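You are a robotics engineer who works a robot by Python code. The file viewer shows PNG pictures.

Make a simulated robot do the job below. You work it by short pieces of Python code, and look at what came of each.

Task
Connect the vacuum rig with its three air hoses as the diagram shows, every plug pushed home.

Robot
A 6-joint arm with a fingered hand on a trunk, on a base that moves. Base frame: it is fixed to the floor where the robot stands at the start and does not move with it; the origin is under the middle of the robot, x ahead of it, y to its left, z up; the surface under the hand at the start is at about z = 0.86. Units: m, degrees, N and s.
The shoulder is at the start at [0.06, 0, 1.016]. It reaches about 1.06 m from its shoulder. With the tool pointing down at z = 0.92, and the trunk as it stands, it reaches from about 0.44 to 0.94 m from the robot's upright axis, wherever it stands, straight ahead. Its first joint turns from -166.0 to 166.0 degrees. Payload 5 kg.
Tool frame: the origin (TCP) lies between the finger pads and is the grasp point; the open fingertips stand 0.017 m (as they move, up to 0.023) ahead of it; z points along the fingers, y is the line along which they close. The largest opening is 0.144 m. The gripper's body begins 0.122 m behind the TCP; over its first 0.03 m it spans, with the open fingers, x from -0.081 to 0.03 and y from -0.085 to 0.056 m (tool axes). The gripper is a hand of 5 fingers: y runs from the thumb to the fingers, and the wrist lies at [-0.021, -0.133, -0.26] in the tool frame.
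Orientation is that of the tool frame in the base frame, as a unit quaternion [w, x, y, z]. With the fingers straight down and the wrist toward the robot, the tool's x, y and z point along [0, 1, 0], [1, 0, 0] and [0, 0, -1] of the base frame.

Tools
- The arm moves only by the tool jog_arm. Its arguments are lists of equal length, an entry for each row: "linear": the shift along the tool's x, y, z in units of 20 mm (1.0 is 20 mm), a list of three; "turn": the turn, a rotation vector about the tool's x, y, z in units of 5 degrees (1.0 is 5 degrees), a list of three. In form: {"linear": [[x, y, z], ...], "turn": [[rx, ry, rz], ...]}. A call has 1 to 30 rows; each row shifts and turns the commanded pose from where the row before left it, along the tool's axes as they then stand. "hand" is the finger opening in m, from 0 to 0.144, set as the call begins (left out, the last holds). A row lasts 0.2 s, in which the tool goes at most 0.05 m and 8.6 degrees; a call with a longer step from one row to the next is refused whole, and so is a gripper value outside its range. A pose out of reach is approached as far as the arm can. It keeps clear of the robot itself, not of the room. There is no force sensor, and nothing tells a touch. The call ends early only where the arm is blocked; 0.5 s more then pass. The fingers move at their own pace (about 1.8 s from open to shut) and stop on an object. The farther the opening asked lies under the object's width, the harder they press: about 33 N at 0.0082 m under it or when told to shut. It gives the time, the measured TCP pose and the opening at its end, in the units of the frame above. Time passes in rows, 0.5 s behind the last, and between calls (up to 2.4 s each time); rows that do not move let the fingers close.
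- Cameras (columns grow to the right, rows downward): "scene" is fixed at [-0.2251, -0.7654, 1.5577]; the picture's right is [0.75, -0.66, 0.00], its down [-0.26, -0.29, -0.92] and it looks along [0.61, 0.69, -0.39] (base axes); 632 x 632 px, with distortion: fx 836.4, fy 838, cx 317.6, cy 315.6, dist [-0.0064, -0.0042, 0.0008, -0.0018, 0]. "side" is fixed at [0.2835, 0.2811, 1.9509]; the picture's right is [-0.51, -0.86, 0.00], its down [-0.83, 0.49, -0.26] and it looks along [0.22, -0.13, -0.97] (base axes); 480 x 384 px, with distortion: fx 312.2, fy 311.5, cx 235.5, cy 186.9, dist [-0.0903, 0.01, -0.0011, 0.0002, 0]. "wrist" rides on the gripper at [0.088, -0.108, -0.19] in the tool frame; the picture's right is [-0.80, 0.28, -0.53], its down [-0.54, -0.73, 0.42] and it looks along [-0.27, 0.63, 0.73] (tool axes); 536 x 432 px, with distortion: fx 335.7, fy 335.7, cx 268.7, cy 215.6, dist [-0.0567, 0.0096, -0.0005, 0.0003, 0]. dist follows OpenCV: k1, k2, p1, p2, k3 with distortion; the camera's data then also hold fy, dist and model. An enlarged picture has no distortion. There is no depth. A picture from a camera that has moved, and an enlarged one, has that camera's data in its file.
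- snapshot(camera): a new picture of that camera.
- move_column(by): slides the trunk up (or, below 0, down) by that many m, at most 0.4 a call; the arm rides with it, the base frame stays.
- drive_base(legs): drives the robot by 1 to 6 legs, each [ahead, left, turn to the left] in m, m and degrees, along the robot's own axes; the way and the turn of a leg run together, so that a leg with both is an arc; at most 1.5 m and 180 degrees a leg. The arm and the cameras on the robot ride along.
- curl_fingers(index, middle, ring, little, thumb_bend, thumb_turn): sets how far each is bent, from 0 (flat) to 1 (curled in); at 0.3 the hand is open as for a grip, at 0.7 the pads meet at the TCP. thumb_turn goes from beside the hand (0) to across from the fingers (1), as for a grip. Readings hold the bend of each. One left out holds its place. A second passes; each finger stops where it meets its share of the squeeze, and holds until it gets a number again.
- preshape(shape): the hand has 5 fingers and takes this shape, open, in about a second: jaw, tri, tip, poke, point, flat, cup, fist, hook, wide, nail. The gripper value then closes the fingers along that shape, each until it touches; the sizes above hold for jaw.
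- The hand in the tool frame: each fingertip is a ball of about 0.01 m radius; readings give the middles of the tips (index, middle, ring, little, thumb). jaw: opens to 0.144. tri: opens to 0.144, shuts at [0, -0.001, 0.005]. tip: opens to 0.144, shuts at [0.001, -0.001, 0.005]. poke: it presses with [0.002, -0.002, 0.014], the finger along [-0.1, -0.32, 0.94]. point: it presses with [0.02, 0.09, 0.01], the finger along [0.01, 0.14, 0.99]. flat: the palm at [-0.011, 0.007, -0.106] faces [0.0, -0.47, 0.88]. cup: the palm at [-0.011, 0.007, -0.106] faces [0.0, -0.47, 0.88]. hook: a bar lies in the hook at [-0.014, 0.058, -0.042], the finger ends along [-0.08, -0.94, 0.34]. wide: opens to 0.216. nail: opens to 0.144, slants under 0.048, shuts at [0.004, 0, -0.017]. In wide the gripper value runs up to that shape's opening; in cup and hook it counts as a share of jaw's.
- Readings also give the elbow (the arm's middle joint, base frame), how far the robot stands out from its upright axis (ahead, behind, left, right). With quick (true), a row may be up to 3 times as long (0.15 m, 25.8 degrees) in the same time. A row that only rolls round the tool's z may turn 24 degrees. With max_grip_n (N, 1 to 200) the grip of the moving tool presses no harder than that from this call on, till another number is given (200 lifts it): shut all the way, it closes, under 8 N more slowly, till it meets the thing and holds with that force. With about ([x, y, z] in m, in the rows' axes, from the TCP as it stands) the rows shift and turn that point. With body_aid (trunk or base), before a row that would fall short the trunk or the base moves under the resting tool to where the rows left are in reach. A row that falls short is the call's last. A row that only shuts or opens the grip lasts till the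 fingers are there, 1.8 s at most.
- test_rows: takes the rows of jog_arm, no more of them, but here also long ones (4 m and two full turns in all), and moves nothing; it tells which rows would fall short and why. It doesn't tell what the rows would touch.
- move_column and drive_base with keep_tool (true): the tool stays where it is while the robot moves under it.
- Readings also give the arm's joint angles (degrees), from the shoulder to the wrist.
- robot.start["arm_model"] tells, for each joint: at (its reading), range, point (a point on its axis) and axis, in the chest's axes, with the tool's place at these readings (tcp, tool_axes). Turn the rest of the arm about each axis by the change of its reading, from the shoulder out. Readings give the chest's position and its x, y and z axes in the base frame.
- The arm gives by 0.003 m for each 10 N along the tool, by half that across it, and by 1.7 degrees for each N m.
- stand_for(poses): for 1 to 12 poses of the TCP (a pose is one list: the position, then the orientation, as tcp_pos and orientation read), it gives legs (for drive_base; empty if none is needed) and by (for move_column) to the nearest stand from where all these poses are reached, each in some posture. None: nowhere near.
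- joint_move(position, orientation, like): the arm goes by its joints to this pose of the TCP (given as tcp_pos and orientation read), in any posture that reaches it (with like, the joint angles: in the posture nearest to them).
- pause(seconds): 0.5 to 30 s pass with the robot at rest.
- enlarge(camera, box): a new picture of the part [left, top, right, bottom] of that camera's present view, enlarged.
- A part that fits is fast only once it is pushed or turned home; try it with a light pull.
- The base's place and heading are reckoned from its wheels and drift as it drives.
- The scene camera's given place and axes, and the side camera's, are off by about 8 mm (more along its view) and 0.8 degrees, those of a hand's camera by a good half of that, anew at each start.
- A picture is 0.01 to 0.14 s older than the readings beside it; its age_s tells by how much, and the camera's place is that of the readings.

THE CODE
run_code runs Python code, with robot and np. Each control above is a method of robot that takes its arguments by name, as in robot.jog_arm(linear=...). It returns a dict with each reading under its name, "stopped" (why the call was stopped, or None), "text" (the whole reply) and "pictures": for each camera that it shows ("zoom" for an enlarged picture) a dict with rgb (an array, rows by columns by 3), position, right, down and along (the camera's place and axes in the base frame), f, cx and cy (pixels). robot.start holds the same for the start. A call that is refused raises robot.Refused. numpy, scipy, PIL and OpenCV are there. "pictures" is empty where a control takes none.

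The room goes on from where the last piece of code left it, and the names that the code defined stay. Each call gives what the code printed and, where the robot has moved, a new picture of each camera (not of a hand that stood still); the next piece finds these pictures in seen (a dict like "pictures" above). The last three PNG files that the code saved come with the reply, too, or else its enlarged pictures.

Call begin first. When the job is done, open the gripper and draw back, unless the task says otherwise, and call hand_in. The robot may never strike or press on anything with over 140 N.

Request:
begin()

```text
The code runs in /workdir/runs/start0.
t: 0.0
tcp_pos: [0.5171, 0.1521, 1.2141]
orientation: [-0.001, 0.707, 0.707, 0.0]
gripper_width: 0.1439
shape: jaw
bend: [0.3, 0.3, 0.3, 0.3, 0.3, 0.97]
fingertips: [[0.0092, 0.0812, 0.0054], [-0.0156, 0.0816, 0.0059], [-0.0387, 0.0825, -0.0002], [-0.0614, 0.0798, -0.0265], [-0.0009, -0.0829, 0.0029]]
joint angles: [-22.0, -14.4, 0.0, 94.9, -36.0, 76.9, 2.3]
elbow: [0.0113, -0.0197, 1.3679]
trunk travel left (down, up): [-0.425, 0.165]
robot x, y, heading: [-0.0027, 0.0018, 0.2]
stands out: [0.625, 0.319, 0.319, 0.319]
chest position: [0.0004, -0.0001, 1.0157]
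chest axes: [[1.0, 0.0, -0.0004], [0.0, 1.0, -0.0007], [0.0004, 0.0007, 1.0]]
at 0 s; pictures: scene, wrist, side
```

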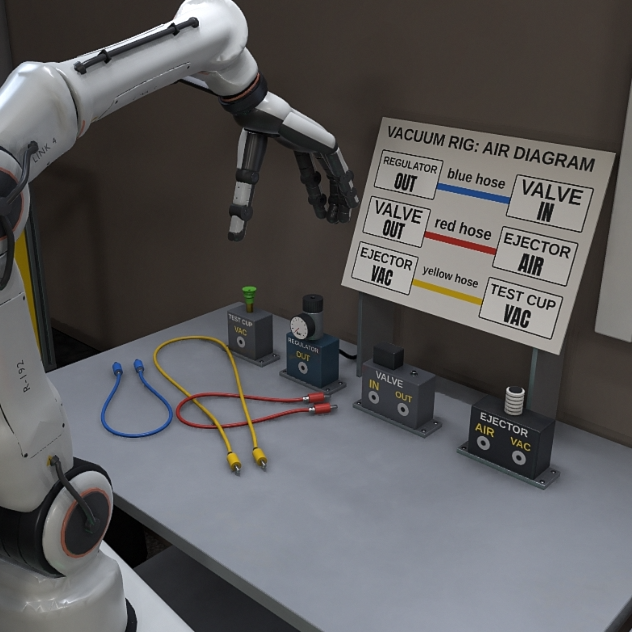

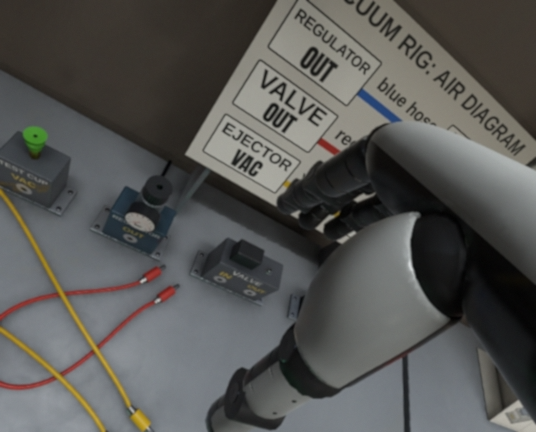

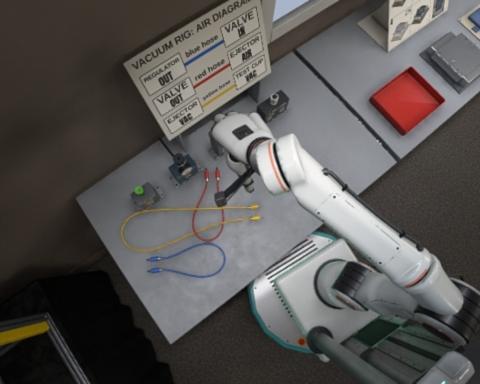

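```python
import json
print(robot.start.keys())
print(robot.start["arm_model"])
for k,v in robot.start["pictures"].items():
    print(k,{a:b for a,b in v.items() if a!='rgb'})
r=robot.enlarge(camera="scene",box=[80,270,360,500])
r=robot.enlarge(camera="scene",box=[340,320,580,500])
r=robot.enlarge(camera="scene",box=[330,100,630,370])
print(r['text'])
```

```text
dict_keys(['stopped', 'text', 't', 'tcp_pos', 'orientation', 'gripper_width', 'shape', 'bend', 'fingertips', 'joint angles', 'elbow', 'trunk travel left (down, up)', 'robot x, y, heading', 'stands out', 'chest position', 'chest axes', 'pictures', 'arm_model'])
{'at': [-21.96, -14.39, 0.0, 94.94, -36.02, 76.95, 2.3], 'range': [[-164.0, 164.0], [-84.0, 118.0], [0.0, 0.0], [2.0, 147.0], [-164.0, 164.0], [-164.0, 164.0], [-172.0, 172.0]], 'point': [[0.0597, -0.0006, -0.1714], [0.0596, -0.0007, 0.0003], [0.0351, -0.0106, 0.103], [0.0131, -0.0196, 0.3526], [0.1272, 0.0264, 0.4128], [0.3824, 0.1292, 0.4588], [0.4246, 0.1293, 0.4029]], 'axis': [[0.0004, 0.0007, -1.0], [-0.374, 0.9274, 0.0005], [0.0, 0.0, 0.0], [-0.374, 0.9274, 0.0005], [0.9148, 0.3688, 0.1647], [0.2733, 0.8656, -0.4195], [0.6021, 0.0007, -0.7984]], 'slides': [False, False, False, False, False, False, False], 'tcp': [0.5159, 0.1508, 0.1987], 'tool_axes': [[-0.0001, 1.0, 0.0008], [1.0, 0.0001, 0.0004], [0.0004, 0.0008, -1.0]]}
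scene {'position': array([-0.2251, -0.7654,  1.5577]), 'right': array([ 0.7482, -0.6635,  0.    ]), 'down': array([-0.2569, -0.2896, -0.922 ]), 'along': array([ 0.6118,  0.6898, -0.3871]), 'f': 836.4, 'cx': 317.6, 'cy': 315.6, 'fy': 838.0, 'dist': array([-0.0064, -0.0042,  0.0008, -0.0018,  0.    ]), 'model': 'radial', 'age_s': 0.026}
wrist {'position': array([0.4094, 0.2387, 1.4031]), 'right': array([ 0.286 , -0.7966,  0.5327]), 'down': array([-0.7246, -0.5435, -0.4237]), 'along': array([ 0.627 , -0.2649, -0.7326]), 'f': 335.7, 'cx': 268.7, 'cy': 215.6, 'fy': 335.7, 'dist': array([-0.0567,  0.0096, -0.0005,  0.0003,  0.    ]), 'model': 'radial', 'age_s': 0.031}
side {'position': array([0.2835, 0.2811, 1.9509]), 'right': array([-0.5106, -0.8598,  0.    ]), 'down': array([-0.83  ,  0.4929, -0.2611]), 'along': array([ 0.2245, -0.1333, -0.9653]), 'f': 312.2, 'cx': 235.5, 'cy': 186.9, 'fy': 311.5, 'dist': array([-0.0903,  0.01  , -0.0011,  0.0002,  0.    ]), 'model': 'radial', 'age_s': 0.036}
2.10 times; it has an f, cx and cy of its own
at 0 s; pictures: 002_zoom.png, 003_zoom.png, 004_zoom.png
```

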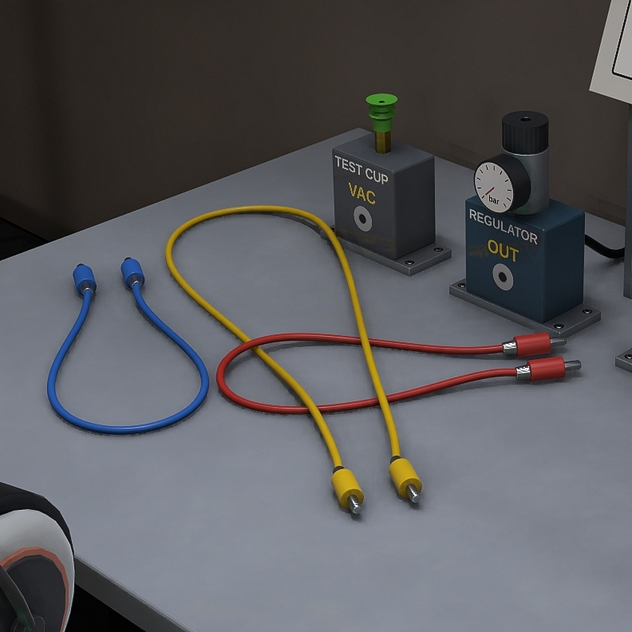

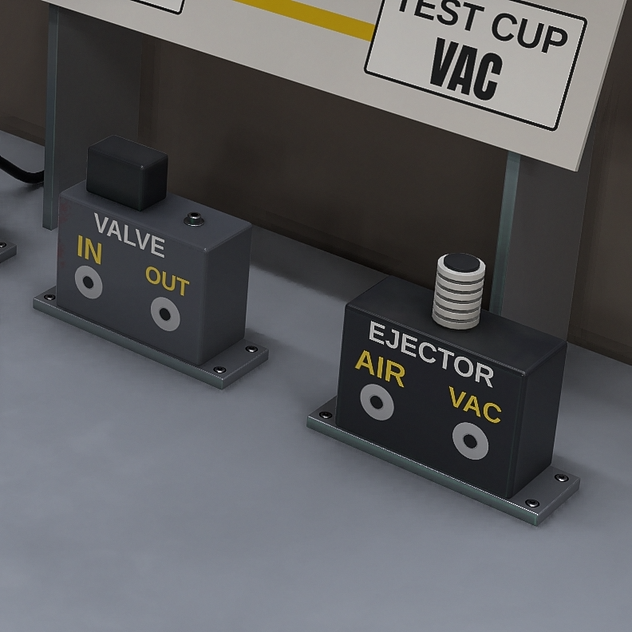

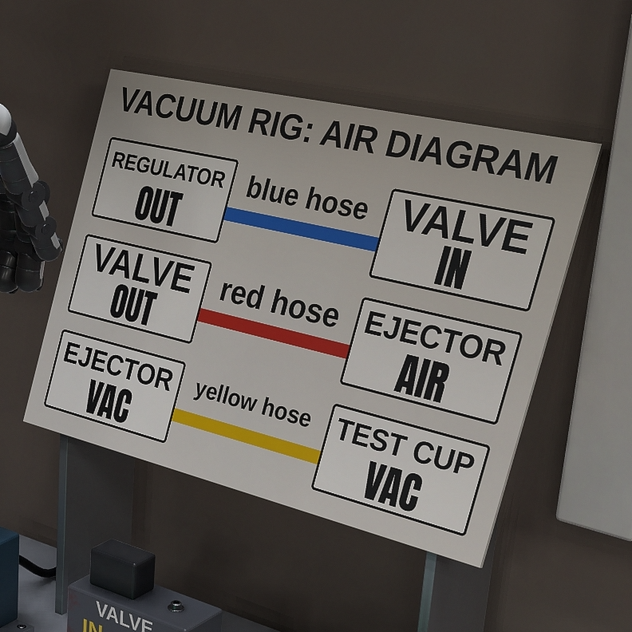

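```python
import cv2
from PIL import Image
from scipy.spatial.transform import Rotation as Rot
np.set_printoptions(precision=4,suppress=True)
def Z(cam,box):
    r=robot.enlarge(camera=cam,box=box); return r['pictures']['zoom']
z1=Z("scene",[165,370,275,480])
z2=Z("scene",[270,340,375,445])
z3=Z("side",[100,140,280,300])
print({a:b for a,b in z1.items() if a!='rgb'})
```

```text
{'position': array([-0.2251, -0.7654,  1.5577]), 'right': array([ 0.7482, -0.6635,  0.    ]), 'down': array([-0.2569, -0.2896, -0.922 ]), 'along': array([ 0.6118,  0.6898, -0.3871]), 'f': 4808.1, 'cx': 876.4, 'cy': -311.5, 'age_s': 0.026}
at 0 s; pictures: 005_zoom.png, 006_zoom.png, 007_zoom.png
```

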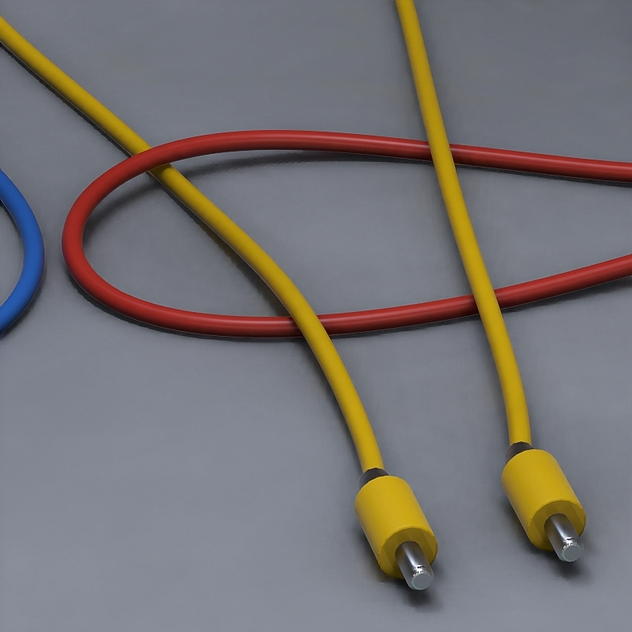

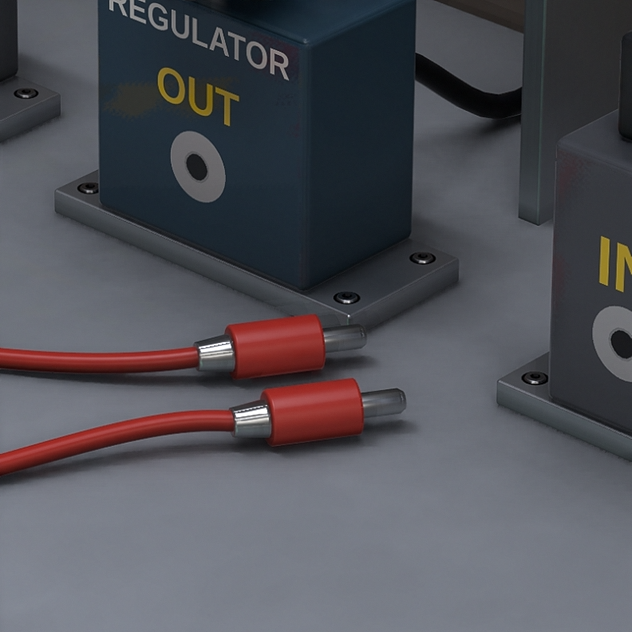

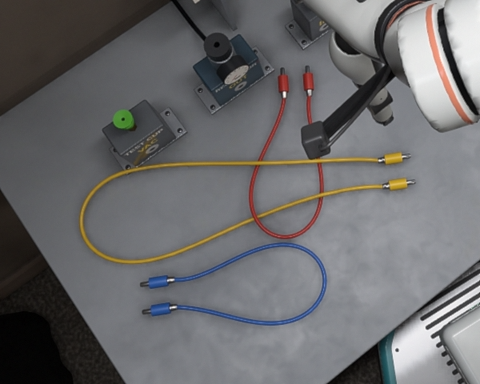

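```python
def camR(c): 
    M=np.array([c['right'],c['down'],c['along']],float)
    u,s,vt=np.linalg.svd(M); return u@vt
def ray(c,uv):
    K=np.array([[c['f'],0,c['cx']],[0,c.get('fy',c['f']),c['cy']],[0,0,1.]])
    d=np.array(c.get('dist',np.zeros(5)),float)
    p=cv2.undistortPoints(np.array([[uv]],float),K,d)[0,0]
    v=camR(c).T@np.array([p[0],p[1],1.]); return np.array(c['position'],float),v/np.linalg.norm(v)
def proj(c,P):
    K=np.array([[c['f'],0,c['cx']],[0,c.get('fy',c['f']),c['cy']],[0,0,1.]])
    d=np.array(c.get('dist',np.zeros(5)),float)
    P=np.atleast_2d(np.array(P,float)); Pc=(P-c['position'])@camR(c).T
    return cv2.projectPoints(Pc,np.zeros(3),np.zeros(3),K,d)[0][:,0].squeeze()
def onz(c,uv,z):
    o,v=ray(c,uv); return o+v*(z-o[2])/v[2]
def tri(obs):
    A=np.zeros((3,3));b=np.zeros(3);rs=[]
    for c,uv in obs:
        o,v=ray(c,uv);M=np.eye(3)-np.outer(v,v);A+=M;b+=M@o;rs.append((o,M))
    P=np.linalg.solve(A,b)
    return P,np.array([np.linalg.norm(M@(P-o)) for o,M in rs])
S0=robot.start['pictures']
sc=S0['scene'];sd=S0['side'];w0=S0['wrist']
print('red1',tri([(z2,(278,346)),(z3,(283,82))]))
print('red2',tri([(z2,(315,412)),(z3,(308,81))]))
print('yelA',tri([(z1,(396,526)),(z3,(398,184))]))
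print('yelB',tri([(z1,(543,499)),(z3,(393,158))]))
print('blue1',tri([(sc,(117,369)),(z3,(160,310))]))
print('blue2',tri([(sc,(139,366)),(z3,(157,282))]))
print('green',tri([(sc,(249.5,288)),(z3,(123,119)),(w0,(35,135))]))
print('knob',tri([(sc,(313,297)),(z3,(217,44)),(w0,(157,188))]))
print('cup',tri([(sc,(241,342)),(w0,(24,189))]))
print('reg',tri([(sc,(303,367.5)),(w0,(129,243))]))
print('vin',tri([(sc,(373.5,397.5)),(w0,(221,279))]))
print('vout',tri([(sc,(403,409.5)),(w0,(250,292))]))
for uv in [(483,442.5),(518.5,457.5)]:print(onz(sc,uv,0.895))
```

```text
red1 (array([0.6291, 0.1981, 0.8635]), array([0.0022, 0.0022]))
red2 (array([0.6114, 0.1632, 0.8626]), array([0.0016, 0.0016]))
yelA (array([0.4002, 0.1277, 0.8641]), array([0.0019, 0.0019]))
yelB (array([0.438 , 0.1133, 0.8634]), array([0.002, 0.002]))
blue1 (array([0.4194, 0.5179, 0.8685]), array([0.0012, 0.0012]))
blue2 (array([0.4571, 0.504 , 0.8674]), array([0.001, 0.001]))
green (array([0.653 , 0.4182, 0.9964]), array([0.001 , 0.0015, 0.0021]))
knob (array([0.672 , 0.2595, 1.0198]), array([0.0014, 0.0021, 0.0033]))
cup (array([0.6264, 0.4133, 0.8961]), array([0.0005, 0.0005]))
reg (array([0.6392, 0.2508, 0.8972]), array([0.0018, 0.0018]))
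vin (array([0.6644, 0.0942, 0.8934]), array([0.0023, 0.0023]))
vout (array([0.6724, 0.035 , 0.8923]), array([0.0019, 0.0019]))
[ 0.6819 -0.1182  0.895 ]
[ 0.6875 -0.1787  0.895 ]
at 0 s; pictures: none, as the robot has not moved
```

```python
import time
for nm,a,b in [('BL',(341.5,286),(186,157)),]:
    print(nm,tri([(sc,a),(w0,b),(sd,(171,141))]))
print('TL',tri([(sc,(383,117)),(sd,(124,62))]))
r=robot.preshape(shape='tip');print(r['text'])
a=Z('scene',[200,80,400,280])
r=robot.jog_arm(linear=[[0,0,0]],turn=[[0,0,0]],hand=0.02);print(r['text'])
b=Z('scene',[200,80,400,280])
```

```text
BL (array([0.735 , 0.2528, 1.0274]), array([0.0002, 0.001 , 0.0009]))
TL (array([0.8433, 0.266 , 1.3123]), array([0.0006, 0.0006]))
t: 0.9
tcp_pos: [0.5166, 0.1517, 1.214]
orientation: [0.0, 0.708, 0.707, -0.001]
gripper_width: 0.1399
shape: tip
bend: [0.32, 0.9, 0.94, 0.93, 0.31, 0.97]
fingertips: [[0.0005, 0.0763, 0.0056], [-0.0134, -0.005, -0.06], [-0.0368, -0.0103, -0.0765], [-0.0516, -0.0126, -0.0802], [-0.0009, -0.0829, 0.0029]]
joint angles: [-22.1, -14.4, 0.0, 94.8, -36.2, 77.1, 2.4]
elbow: [0.0113, -0.0197, 1.3679]
trunk travel left (down, up): [-0.425, 0.165]
robot x, y, heading: [-0.0027, 0.0018, 0.2]
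stands out: [0.606, 0.319, 0.319, 0.319]
chest position: [0.0003, -0.0001, 1.0157]
chest axes: [[1.0, 0.0, -0.0003], [0.0, 1.0, -0.0007], [0.0003, 0.0007, 1.0]]
t: 4.1
tcp_pos: [0.5162, 0.1506, 1.214]
orientation: [0.0, 0.707, 0.707, -0.001]
gripper_width: 0.0183
shape: tip
bend: [0.64, 0.93, 0.95, 0.96, 0.65, 1.0]
fingertips: [[0.0003, 0.0203, 0.0059], [-0.013, -0.005, -0.0668], [-0.0348, -0.0098, -0.0792], [-0.051, -0.0116, -0.0869], [0.0008, -0.0224, 0.0037]]
joint angles: [-21.8, -14.4, 0.0, 94.9, -36.0, 77.1, 2.0]
elbow: [0.0146, -0.0173, 1.3697]
joints allow a turn about the tool's z of: [80.0, -120.0]
trunk travel left (down, up): [-0.425, 0.165]
robot x, y, heading: [-0.0027, 0.0018, 0.2]
stands out: [0.576, 0.319, 0.319, 0.319]
chest position: [0.0004, -0.0001, 1.0157]
chest axes: [[1.0, 0.0, -0.0003], [0.0, 1.0, -0.0006], [0.0003, 0.0006, 1.0]]
at 4 s; pictures: scene, wrist, side, 009_zoom.png, 011_zoom.png
```

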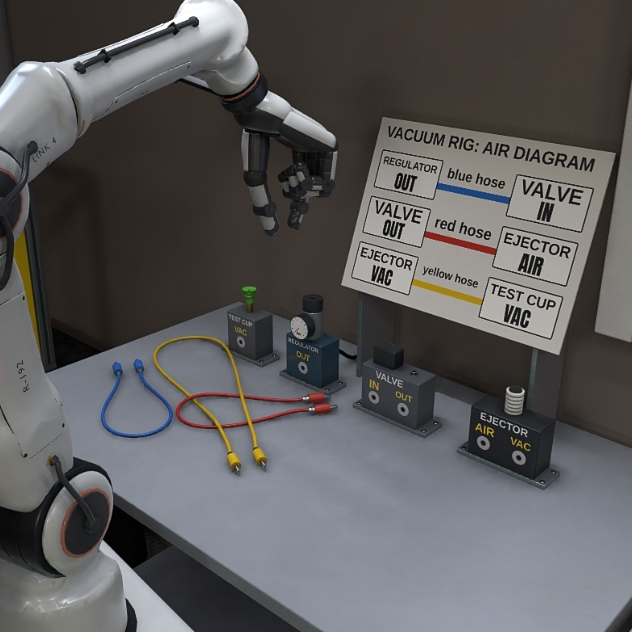

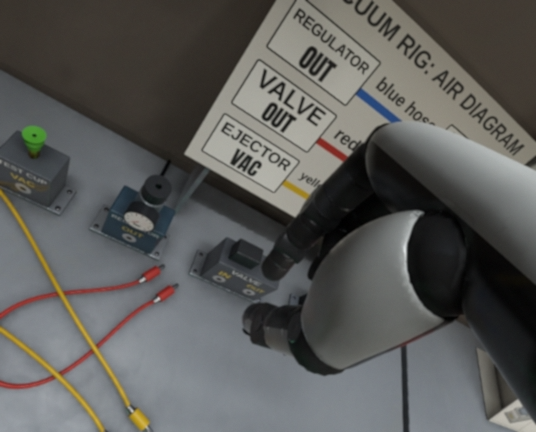

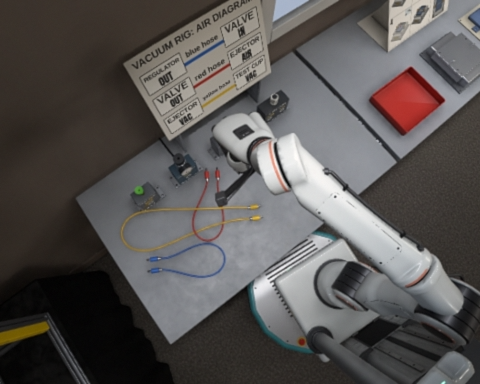

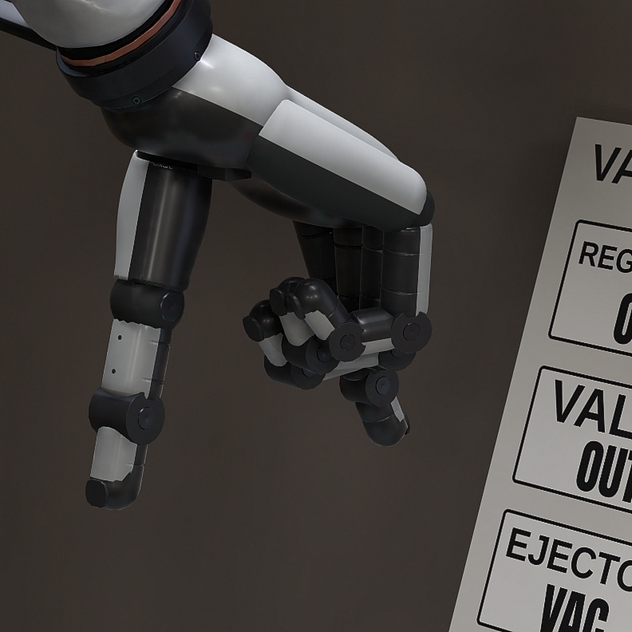

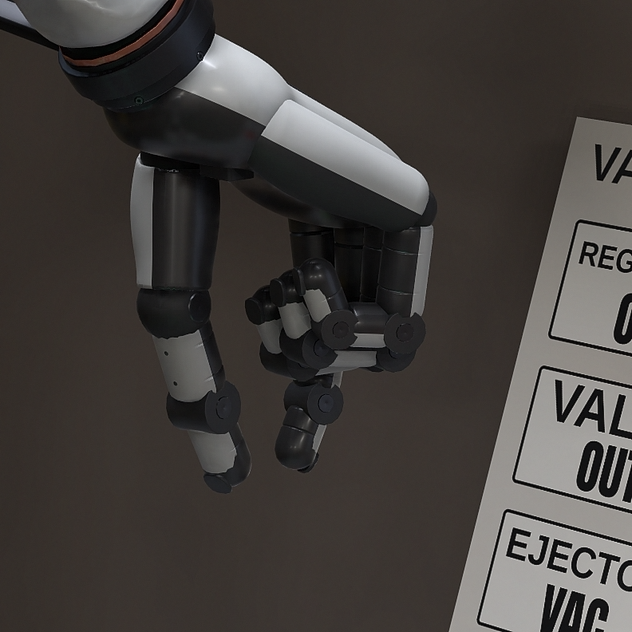

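```python
def st(r):
    print('t',r['t'],'pos',r['tcp_pos'],'q',r['orientation'],'w',r['gripper_width'],'stopped',r['stopped'])
    print('  tips',r['fingertips'],'bend',r['bend'],'J',r['joint angles'])
r=robot.preshape(shape='tri');st(r)
r=robot.jog_arm(linear=[[0,0,0]],turn=[[0,0,0]],hand=0.02);st(r)
b=Z('scene',[200,80,400,280])
b=Z('wrist',[190,200,390,380])
r=robot.preshape(shape='nail');st(r)
r=robot.jog_arm(linear=[[0,0,0]],turn=[[0,0,0]],hand=0.02);st(r)
b=Z('scene',[200,80,400,280])
```

```text
t 5.0 pos [0.5162, 0.1508, 1.2139] q [-0.001, 0.707, 0.707, -0.002] w 0.1402 stopped None
  tips [[0.0112, 0.08, 0.0049], [-0.0128, 0.0761, 0.007], [-0.0348, -0.0098, -0.0792], [-0.051, -0.0116, -0.0869], [-0.0009, -0.0821, 0.0036]] bend [0.31, 0.33, 0.95, 0.96, 0.31, 0.97] J [-21.8, -14.4, 0.0, 94.8, -36.0, 77.1, 2.0]
t 7.7 pos [0.5156, 0.151, 1.2142] q [0.0, 0.707, 0.707, -0.001] w 0.0213 stopped None
  tips [[0.012, 0.0171, 0.0047], [-0.0128, 0.018, 0.0052], [-0.0348, -0.0098, -0.0792], [-0.0521, -0.012, -0.0895], [0.0, -0.0176, 0.0032]] bend [0.66, 0.66, 0.95, 0.97, 0.64, 1.0] J [-21.8, -14.5, 0.0, 95.0, -36.0, 77.0, 2.1]
t 8.6 pos [0.5156, 0.151, 1.2143] q [0.0, 0.707, 0.707, -0.001] w 0.1337 stopped None
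  tips [[0.002, 0.0747, 0.0057], [-0.012, -0.007, -0.0625], [-0.0348, -0.0098, -0.0792], [-0.0524, -0.0118, -0.0879], [0.0003, -0.0809, 0.0032]] bend [0.32, 0.91, 0.95, 0.96, 0.34, 0.98] J [-21.9, -14.5, 0.0, 95.0, -36.0, 77.0, 2.1]
t 11.6 pos [0.5156, 0.151, 1.2142] q [0.0, 0.707, 0.707, -0.001] w 0.0207 stopped None
  tips [[0.0046, 0.02, -0.0156], [-0.0123, -0.005, -0.0664], [-0.0348, -0.0098, -0.0792], [-0.0507, -0.0121, -0.088], [0.0032, -0.0227, -0.0172]] bend [0.72, 0.93, 0.95, 0.96, 0.49, 1.0] J [-21.8, -14.5, 0.0, 95.0, -36.0, 77.0, 2.1]
at 12 s; pictures: scene, wrist, side, 015_zoom.png, 016_zoom.png, 019_zoom.png
```

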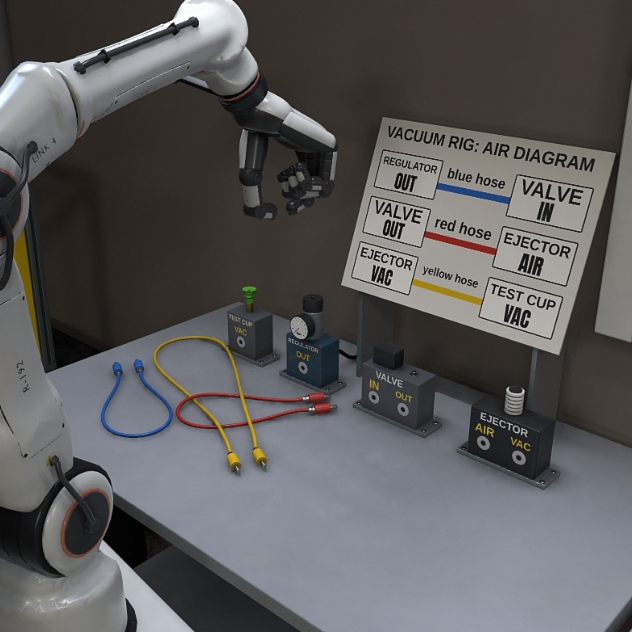

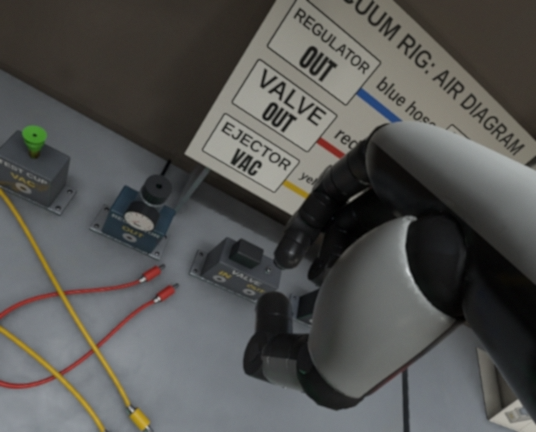

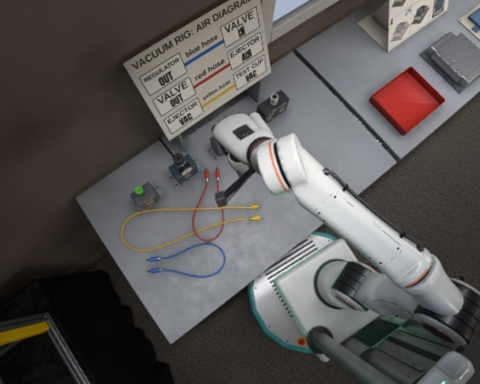

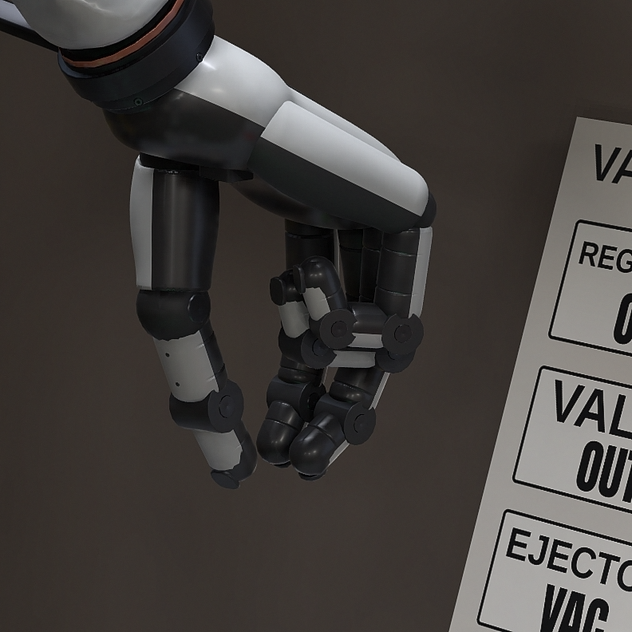

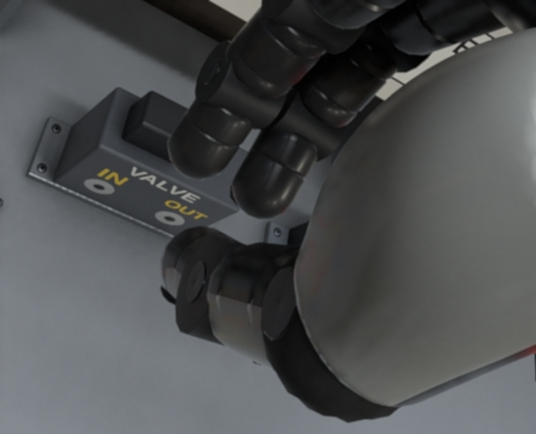

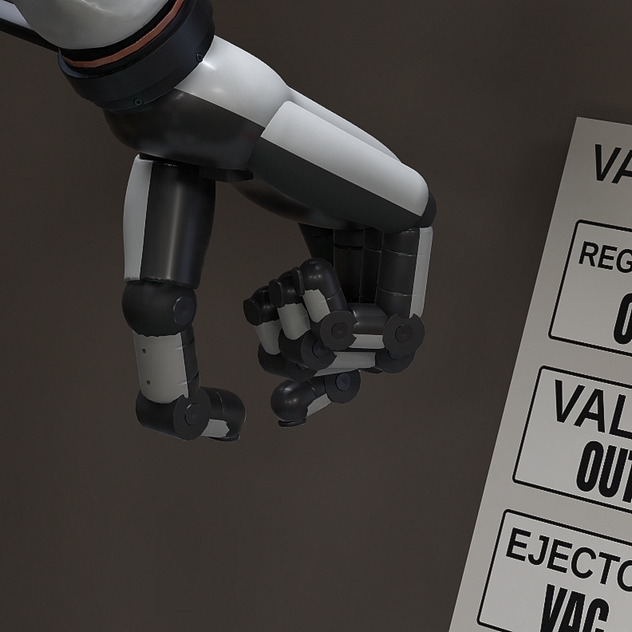

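```python
from scipy.optimize import least_squares
AM=robot.start['arm_model']
AT=np.array(AM['at']);PT=np.array(AM['point']);AX=np.array(AM['axis']);RG=np.array(AM['range'])
T0=np.array(AM['tcp']);R0=np.array(AM['tool_axes']).T
def fk(q,chest=np.array([0.0004,-0.0001,1.0157]),pts=False):
    R=np.eye(3);t=np.zeros(3);P=[]
    for i in range(7):
        P.append(R@PT[i]+t+chest)
        if i==2: continue
        a=AX[i]/np.linalg.norm(AX[i]);Ri=Rot.from_rotvec(a*np.radians(q[i]-AT[i])).as_matrix()
        t=t+R@(PT[i]-Ri@PT[i]);R=R@Ri
    if pts: return np.array(P)
    return R@T0+t+chest,R@R0
def q2R(q): return Rot.from_quat([q[1],q[2],q[3],q[0]]).as_matrix()
def R2q(R):
    x,y,z,w=Rot.from_matrix(R).as_quat();return [float(w),float(x),float(y),float(z)]
IDX=[0,1,3,4,5,6]
def ik(p,R,q0,chest=np.array([0.0004,-0.0001,1.0157])):
    def f(x):
        q=np.zeros(7);q[IDX]=x;pp,RR=fk(q,chest)
        return np.r_[pp-p,0.3*Rot.from_matrix(RR@R.T).as_rotvec()]
    s=least_squares(f,np.array(q0,float)[IDX]);q=np.zeros(7);q[IDX]=s.x
    return q,np.linalg.norm(s.fun)
def Rg(head,tilt,roll=0):
    # tool x heading 'head', fingers tilted forward by 'tilt', roll about the heading axis
    B=np.array([[1,0,0],[0,-1,0],[0,0,-1.]]).T
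    return Rot.from_euler('z',head,degrees=True).as_matrix()@Rot.from_euler('x',roll,degrees=True).as_matrix()@Rot.from_euler('y',-tilt,degrees=True).as_matrix()@B
print(Rg(0,22))
def path_ik(p0,R0_,p1,R1,q0,n=12):
    q=np.array(q0,float);rv=Rot.from_matrix(R1@R0_.T).as_rotvec();out=[]
    for s in np.linspace(0,1,n+1)[1:]:
        q,e=ik(p0+(p1-p0)*s,Rot.from_rotvec(rv*s).as_matrix()@R0_,q);out.append((q,e))
    return out
pc,Rc=fk(AT)
for nm,p,h in [('cup',(0.605,0.413,0.895),0),('reg',(0.62,0.25,0.895),5),('vin',(0.645,0.094,0.895),7),('vout',(0.65,0.035,0.895),7),('air',(0.66,-0.118,0.895),5),('vac',(0.667,-0.18,0.895),5),('red1',(0.629,0.198,0.87),-30),('blue1',(0.419,0.518,0.87),60),('blue2',(0.457,0.504,0.87),60),('yelA-rev',(0.40,0.128,0.87),60)]:
    R=Rg(h,22 if 'rev' not in nm else 0)
    o=path_ik(pc,Rc,np.array(p),R,AT)
    print(nm,o[-1][0].round(0),round(o[-1][1],4),robot.stand_for(poses=[list(p)+R2q(R)])['text'][:150])
q,e=path_ik(pc,Rc,np.array((0.55,0.1,0.95)),Rg(0,22),AT)[-1]
for h in range(0,-141,-20):
    q,e=ik(np.array((0.42,0.12,0.87)),Rg(h,22),q);print(h,q.round(0),round(e,4))
```

```text
[[ 0.9272  0.      0.3746]
 [ 0.     -1.      0.    ]
 [ 0.3746  0.     -0.9272]]
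cup [-52.  49.   0.  59. -75. 113. 118.] 0.0 legs: [[0.0, 0.15, 0.0]]
by: 0.0
reg [-41.  28.   0.  94. -69.  87. 127.] 0.0 legs: []
by: 0.0
vin [-25.  18.   0. 108. -70.  69. 126.] 0.0 legs: []
by: 0.0
vout [-19.  16.   0. 112. -71.  63. 125.] 0.0 legs: []
by: 0.0
air [ -1.  14.   0. 114. -71.  51. 120.] 0.0 legs: []
by: 0.0
vac [  7.  16.   0. 112. -69.  45. 116.] 0.0 legs: []
by: 0.0
red1 [-35.  42.   0.  74. -69. 113. 132.] 0.0 legs: [[0.0, 0.075, 0.0]]
by: 0.0
blue1 [-69.  23.   0. 106. -71.  61. 126.] 0.0 legs: []
by: 0.0
blue2 [-65.  23.   0. 105. -71.  57. 124.] 0.0 legs: []
by: 0.0
yelA-rev [-40. -16.   0. 146. -65.  55.  89.] 0.0 legs: []
by: 0.0
0 [-46.  -0.   0. 136. -66.  81. 146.] 0.0
-20 [-44.   8.   0. 126. -61.  92. 151.] 0.0
-40 [-40.  15.   0. 116. -56. 102. 155.] 0.0
-60 [-35.  21.   0. 108. -50. 111. 161.] 0.0
-80 [-29.  25.   0. 102. -44. 117. 169.] 0.0
-100 [-23.  28.   0.  98. -36. 119. 179.] 0.0
-120 [-16.  28.   0.  98. -26. 116. 191.] 0.0
-140 [-10.  26.   0. 100. -14. 110. 205.] 0.0
at 12 s; pictures: scene, wrist, side
```

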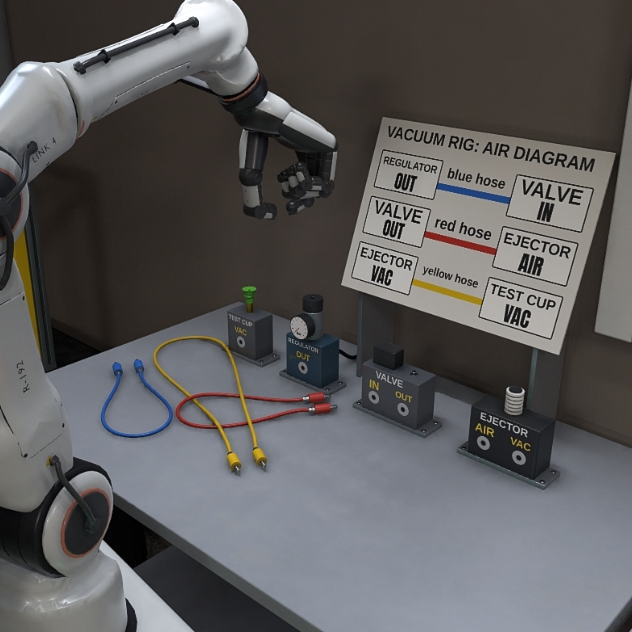

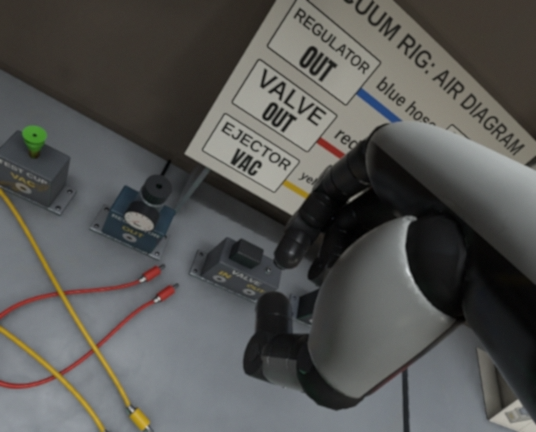

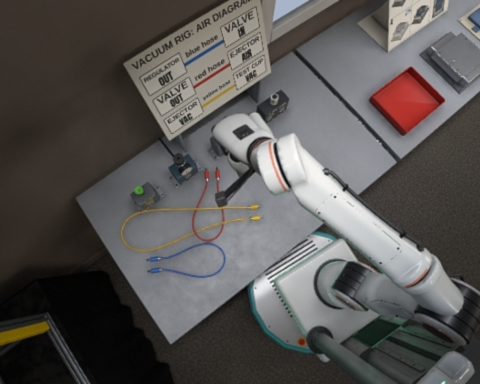

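```python
CUR={'r':r}
def pose(r=None):
    r=r or CUR['r']; return np.array(r['tcp_pos'],float),q2R(r['orientation'])
def rows_between(p0,Ra,p1,Rb,step=0.025,ang=6.0,n=None):
    rv=Rot.from_matrix(Rb@Ra.T).as_rotvec()
    if n is None: n=max(1,int(np.ceil(max(np.linalg.norm(p1-p0)/step,np.degrees(np.linalg.norm(rv))/ang))))
    L=[];T=[];Rp=Ra
    for i in range(1,n+1):
        Rn=Rot.from_rotvec(rv*i/n).as_matrix()@Ra
        L.append((Rp.T@(p1-p0)/n/0.02).tolist());T.append((np.degrees(Rot.from_matrix(Rp.T@Rn).as_rotvec())/5).tolist());Rp=Rn
    return L,T
def test(wps,step=0.1,ang=20):
    p,R=pose();L=[];T=[]
    for p1,R1 in wps:
        p1=np.array(p1,float);l,t=rows_between(p,R,p1,R1,step,ang);L+=l;T+=t;p,R=p1,R1
    return robot.test_rows(linear=L,turn=T)['text']
for nm,p,h,t,ro in [('cup',(0.605,0.413,0.895),0,22,0),('cup',(0.605,0.413,0.895),0,22,15),('cup',(0.605,0.413,0.895),0,22,-15),('cup',(0.605,0.413,0.895),0,35,0),('red1',(0.629,0.198,0.87),-30,22,0),('red2',(0.611,0.163,0.87),-30,22,0),('reg',(0.62,0.25,0.895),5,22,0),('yel',(0.42,0.12,0.87),-120,22,0)]:
    R=Rg(h,t,ro)
    print(nm,h,t,ro,path_ik(pc,Rc,np.array(p),R,AT)[-1][0].round(0),test([((0.5,0.15,1.1),Rg(20,22)),(p,R)]))
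```

```text
cup 0 22 0 [-52.  49.   0.  59. -75. 113. 118.] every row is in reach
fingertips at the last pose, as now bent (base frame): [[0.604, 0.394, 0.912], [0.57, 0.42, 0.953], [0.544, 0.424, 0.956], [0.526, 0.426, 0.958], [0.602, 0.436, 0.913]]
cup 0 22 15 [-48.  38.   0.  74. -57.  91. 131.] every row is in reach
fingertips at the last pose, as now bent (base frame): [[0.604, 0.391, 0.906], [0.57, 0.405, 0.953], [0.544, 0.408, 0.956], [0.526, 0.409, 0.959], [0.602, 0.431, 0.918]]
cup 0 22 -15 [-55.  62.   0.  41. -99. 138.  95.] every row is in reach
fingertips at the last pose, as now bent (base frame): [[0.604, 0.399, 0.917], [0.57, 0.435, 0.95], [0.544, 0.439, 0.951], [0.526, 0.442, 0.953], [0.602, 0.44, 0.907]]
cup 0 35 0 [-55.  45.   0.  70. -79. 104. 138.] every row is in reach
fingertips at the last pose, as now bent (base frame): [[0.6, 0.394, 0.911], [0.558, 0.42, 0.943], [0.532, 0.424, 0.94], [0.514, 0.426, 0.938], [0.598, 0.436, 0.912]]
red1 -30 22 0 [-35.  42.   0.  74. -69. 113. 132.] every row is in reach
fingertips at the last pose, as now bent (base frame): [[0.618, 0.183, 0.886], [0.602, 0.223, 0.928], [0.581, 0.239, 0.93], [0.566, 0.25, 0.933], [0.638, 0.22, 0.888]]
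red2 -30 22 0 [-33.  37.   0.  84. -67. 107. 136.] every row is in reach
fingertips at the last pose, as now bent (base frame): [[0.6, 0.148, 0.886], [0.584, 0.188, 0.928], [0.563, 0.204, 0.93], [0.549, 0.215, 0.933], [0.62, 0.185, 0.888]]
reg 5 22 0 [-41.  28.   0.  94. -69.  87. 127.] every row is in reach
fingertips at the last pose, as now bent (base frame): [[0.62, 0.231, 0.911], [0.584, 0.254, 0.953], [0.558, 0.256, 0.955], [0.54, 0.256, 0.958], [0.615, 0.273, 0.913]]
yel -120 22 0 [ -16.   28.    0.   98.  -26.  116. -169.] would fall short: row 11, 12 (row 11: joint 6 at its end (1 is at the shoulder); short by 0.009 m and 5.0 degrees; another posture of the arm reaches the last pose; with body_aid the robot looks for a place from which the rows are in reach)
fingertips at the last pose, as now bent (base frame): [[0.405, 0.133, 0.886], [0.444, 0.15, 0.927], [0.461, 0.17, 0.93], [0.472, 0.185, 0.932], [0.442, 0.114, 0.887]]
at 12 s; pictures: scene, wrist, side
```

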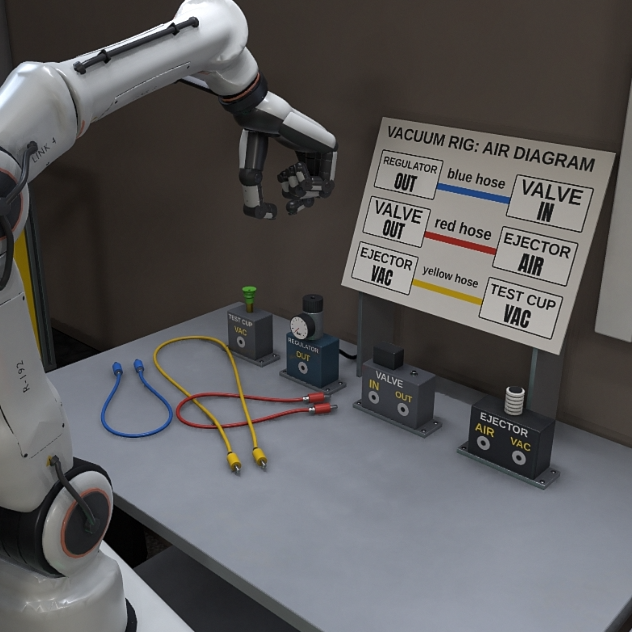

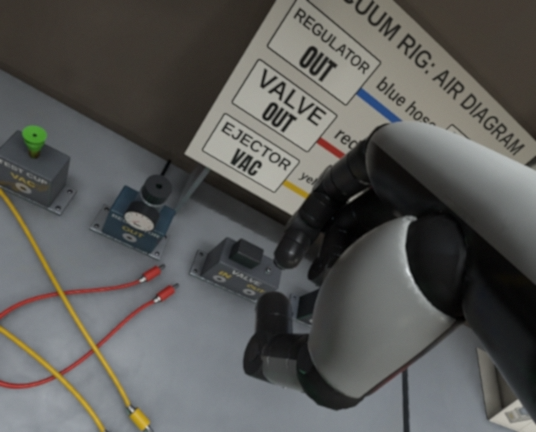

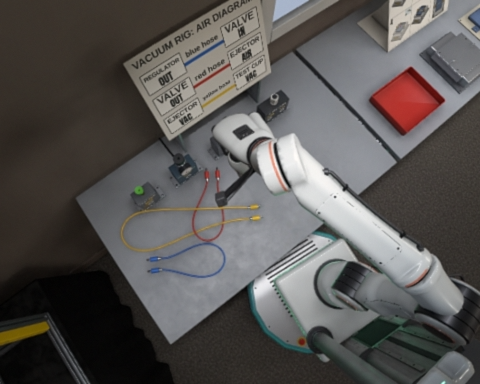

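```python
def upd(r):
    CUR['r']=r; return r
def hp(R):
    x=R[:,0];z=R[:,2]
    e=Rot.from_matrix(R@np.diag([1,-1,-1.])).as_euler('ZXY',degrees=True)
    return np.array([e[0],-e[2],e[1]]).round(2)
def brief(r):
    p,R=pose(r);print('t',r['t'],'p',p,'h/t/r',hp(R),'w',r['gripper_width'],'J',np.round(r['joint angles']).astype(int).tolist(),'chestz',r['chest position'][2],'STOPPED '+str(r['stopped']) if r['stopped'] else '')
def go(wps,step=0.025,ang=6.0,quiet=False,**kw):
    if isinstance(wps,tuple): wps=[wps]
    p,R=pose();L=[];T=[]
    for p1,R1 in wps:
        p1=np.array(p1,float);R1=R if R1 is None else R1
        l,t=rows_between(p,R,p1,R1,step,ang);L+=l;T+=t;p,R=p1,R1
    for i in range(0,len(L),30):
        r=upd(robot.jog_arm(linear=L[i:i+30],turn=T[i:i+30],**kw))
        if r['stopped']: print(r['text']);break
    pm,Rm=pose()
    if not quiet:
        brief(r);print('   err mm',((pm-p)*1000).round(1),'deg',np.degrees(Rot.from_matrix(Rm@R.T).as_rotvec()).round(2))
    return r
def hand(w,n=1,**kw):
    r=upd(robot.jog_arm(linear=[[0,0,0]]*n,turn=[[0,0,0]]*n,hand=w,**kw));brief(r);print('   tips',r['fingertips'][0],r['fingertips'][4],r['bend']);return r
upd(robot.preshape(shape='tip'));hand(0.03)
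r=go([((0.48,0.15,1.15),Rg(45,22)),((0.52,0.12,1.02),Rg(7,40))])
print(r['text'])
```

```text
t 15.2 p [0.5156 0.151  1.2142] h/t/r [90.   -0.08  0.08] w 0.0276 J [-22, -14, 0, 95, -36, 77, 2] chestz 1.0157 
   tips [0.0011, 0.0201, 0.0049] [0.0004, -0.0231, 0.0038] [0.65, 0.93, 0.95, 0.97, 0.62, 1.0]
t 18.9 p [0.5212 0.1223 1.0198] h/t/r [ 7.03 40.31 -0.14] w 0.0298 J [-42, -11, 0, 130, -81, 81, 142] chestz 1.0157 
   err mm [ 1.2  2.3 -0.2] deg [-0.1  -0.33  0.03]
t: 18.9
tcp_pos: [0.5212, 0.1223, 1.0198]
orientation: [-0.02, 0.937, 0.058, 0.344]
gripper_width: 0.0298
shape: tip
bend: [0.62, 0.93, 0.95, 0.96, 0.62, 1.0]
fingertips: [[0.0009, 0.024, 0.0043], [-0.0119, -0.0054, -0.066], [-0.0356, -0.0096, -0.0786], [-0.0524, -0.0123, -0.0881], [-0.0006, -0.0272, 0.0043]]
joint angles: [-41.5, -10.9, 0.0, 130.1, -81.2, 80.6, 142.5]
elbow: [0.0396, -0.0163, 1.3708]
joints allow a turn about the tool's z of: [100.0, -40.0]
trunk travel left (down, up): [-0.425, 0.165]
robot x, y, heading: [-0.0027, 0.0018, 0.2]
stands out: [0.544, 0.319, 0.319, 0.319]
chest position: [0.0003, -0.0, 1.0157]
chest axes: [[1.0, 0.0, -0.0003], [0.0, 1.0, -0.0008], [0.0003, 0.0008, 1.0]]
at 19 s; pictures: scene, wrist, side
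```

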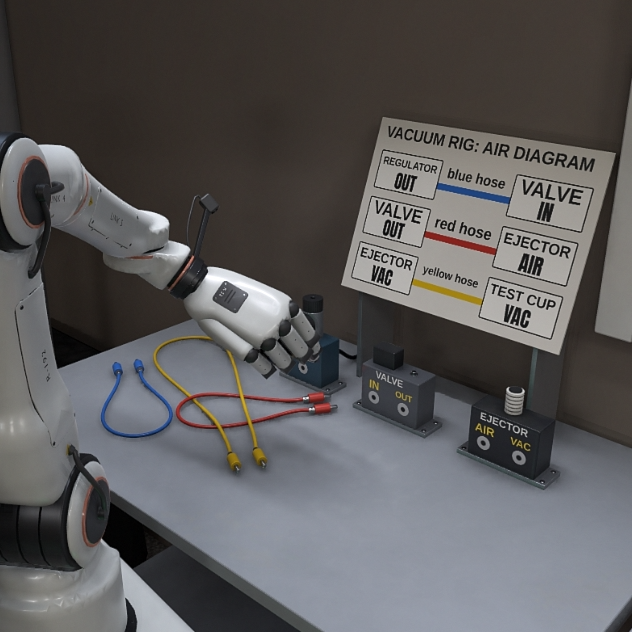

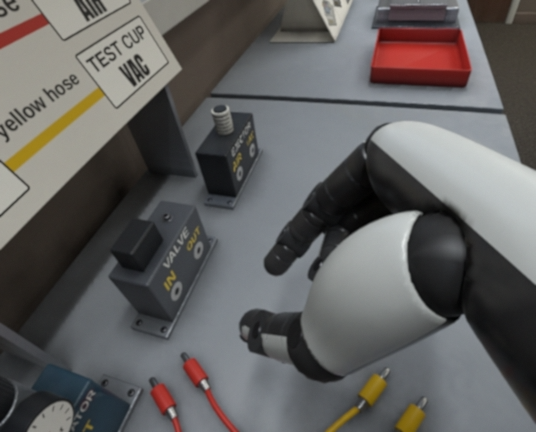

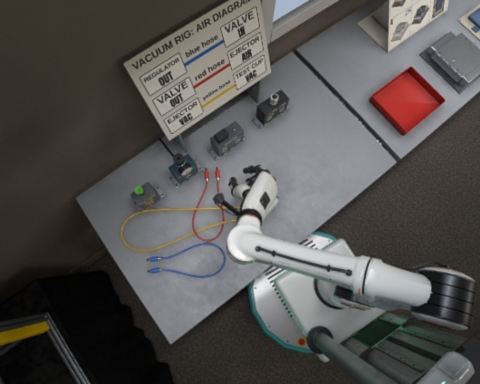

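```python
PORT={'cup':np.array([0.6264,0.4133,0.896]),'reg':np.array([0.6392,0.2508,0.896]),'vin':np.array([0.6644,0.0942,0.8934]),'vout':np.array([0.6724,0.035,0.8923]),'air':np.array([0.684,-0.116,0.893]),'vac':np.array([0.690,-0.177,0.893])}
SZ={'scene':(632,632),'wrist':(536,432),'side':(480,384)}
def snap(cam): return robot.snapshot(camera=cam)['pictures'][cam]
def zoompx(cam,uv,mag=6):
    W,H=SZ[cam];w=W/mag;h=H/mag
    l=min(max(uv[0]-w/2,0),W-w);t=min(max(uv[1]-h/2,0),H-h)
    return Z(cam,[int(l),int(t),int(l)+int(np.ceil(w)),int(t)+int(np.ceil(h))])
def ring(z,uv0,maxd=90):
    g=cv2.GaussianBlur(z['rgb'].min(axis=2).astype(np.float32),(0,0),1.2)
    best=None
    res=[]
    for th in np.arange(40,170,5):
        cs,hi=cv2.findContours((g>th).astype(np.uint8),cv2.RETR_CCOMP,cv2.CHAIN_APPROX_NONE)
        if hi is None: continue
        for c,h in zip(cs,hi[0]):
            if h[3]!=-1 or h[2]==-1 or len(c)<50: continue
            (cx,cy),(a,b),an=cv2.fitEllipse(c)
            A=cv2.contourArea(c)
            if np.hypot(cx-uv0[0],cy-uv0[1])>maxd: continue
            if abs(A/(np.pi*a*b/4)-1)>0.02: continue
            Ah=cv2.contourArea(cs[h[2]])
            if not 0.04<Ah/A<0.33: continue
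            (m)=cv2.moments(cs[h[2]])
            if np.hypot(m['m10']/m['m00']-cx,m['m01']/m['m00']-cy)>0.12*max(a,b): continue
            res.append((cx,cy,a,b,an,th))
    if not res: return None
    res=np.array(res);d=np.hypot(res[:,0]-uv0[0],res[:,1]-uv0[1]);k=np.argmin(d)
    res=res[np.hypot(res[:,0]-res[k,0],res[:,1]-res[k,1])<5]
    return res[len(res)//2]
def sheet(ims,fn,cols=3,size=None):
    ims=[np.ascontiguousarray(i) for i in ims]
    if size: ims=[cv2.resize(i,size,interpolation=cv2.INTER_AREA) for i in ims]
    h=max(i.shape[0] for i in ims);w=max(i.shape[1] for i in ims);rows=(len(ims)+cols-1)//cols
    o=np.zeros((rows*h,cols*w,3),np.uint8)
    for k,i in enumerate(ims): o[k//cols*h:k//cols*h+i.shape[0],k%cols*w:k%cols*w+i.shape[1]]=i
    Image.fromarray(o).save(fn)
OBS=[];VIEWS=[]
def look_ports(cam,names=None):
    c=snap(cam);ims=[];vid=len(VIEWS);VIEWS.append((cam,c,pose()))
    for nm in names or PORT:
        P=PORT[nm]
        if (P-c['position'])@c['along']<0.05: continue
        uv=proj(c,P);W,H=SZ[cam]
        Pc=camR(c)@(P-c['position'])
        if np.hypot(Pc[0],Pc[1])/Pc[2]>1.1 or not(8<uv[0]<W-8 and 8<uv[1]<H-8): continue
        z=zoompx(cam,uv);u0=proj(z,P);e=ring(z,u0)
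        im=z['rgb'].copy()
        if e is not None:
            cv2.ellipse(im,((e[0],e[1]),(e[2],e[3]),e[4]),(255,0,0),1)
            OBS.append(dict(cam=cam,vid=vid,nm=nm,z=z,uv=e[:2].copy(),e=e,pose=pose()))
        cv2.putText(im,nm,(5,25),0,0.9,(0,255,0),2);ims.append(im)
        print(cam,nm,None if e is None else (e[:2]-u0).round(1),None if e is None else e[2:].round(1))
    return ims
i1=look_ports('scene');i2=look_ports('wrist');
sheet(i1,'a.png',3,(400,400));sheet(i2,'b.png',2)
```

```text
scene cup None None
scene reg None None
scene vin [-5.5  2. ] [ 54.7  79.1 150.8  90. ]
scene vout [-6.5  2.6] [ 57.8  82.  148.4  90. ]
scene air [3.9 1.2] [ 65.2  89.  142.4  80. ]
scene vac [1.9 0.1] [ 68.7  93.  138.5  80. ]
wrist vin [-0.1 26.4] [ 54.6 117.4  17.   90. ]
wrist vout [ 5.7 18.8] [ 47.  105.   12.6  90. ]
wrist air [-14.1  15.1] [31.6 85.9  5.6 85. ]
wrist vac [-17.9  16.3] [27.3 80.7  4.6 90. ]
at 19 s; pictures: a.png, b.png
```

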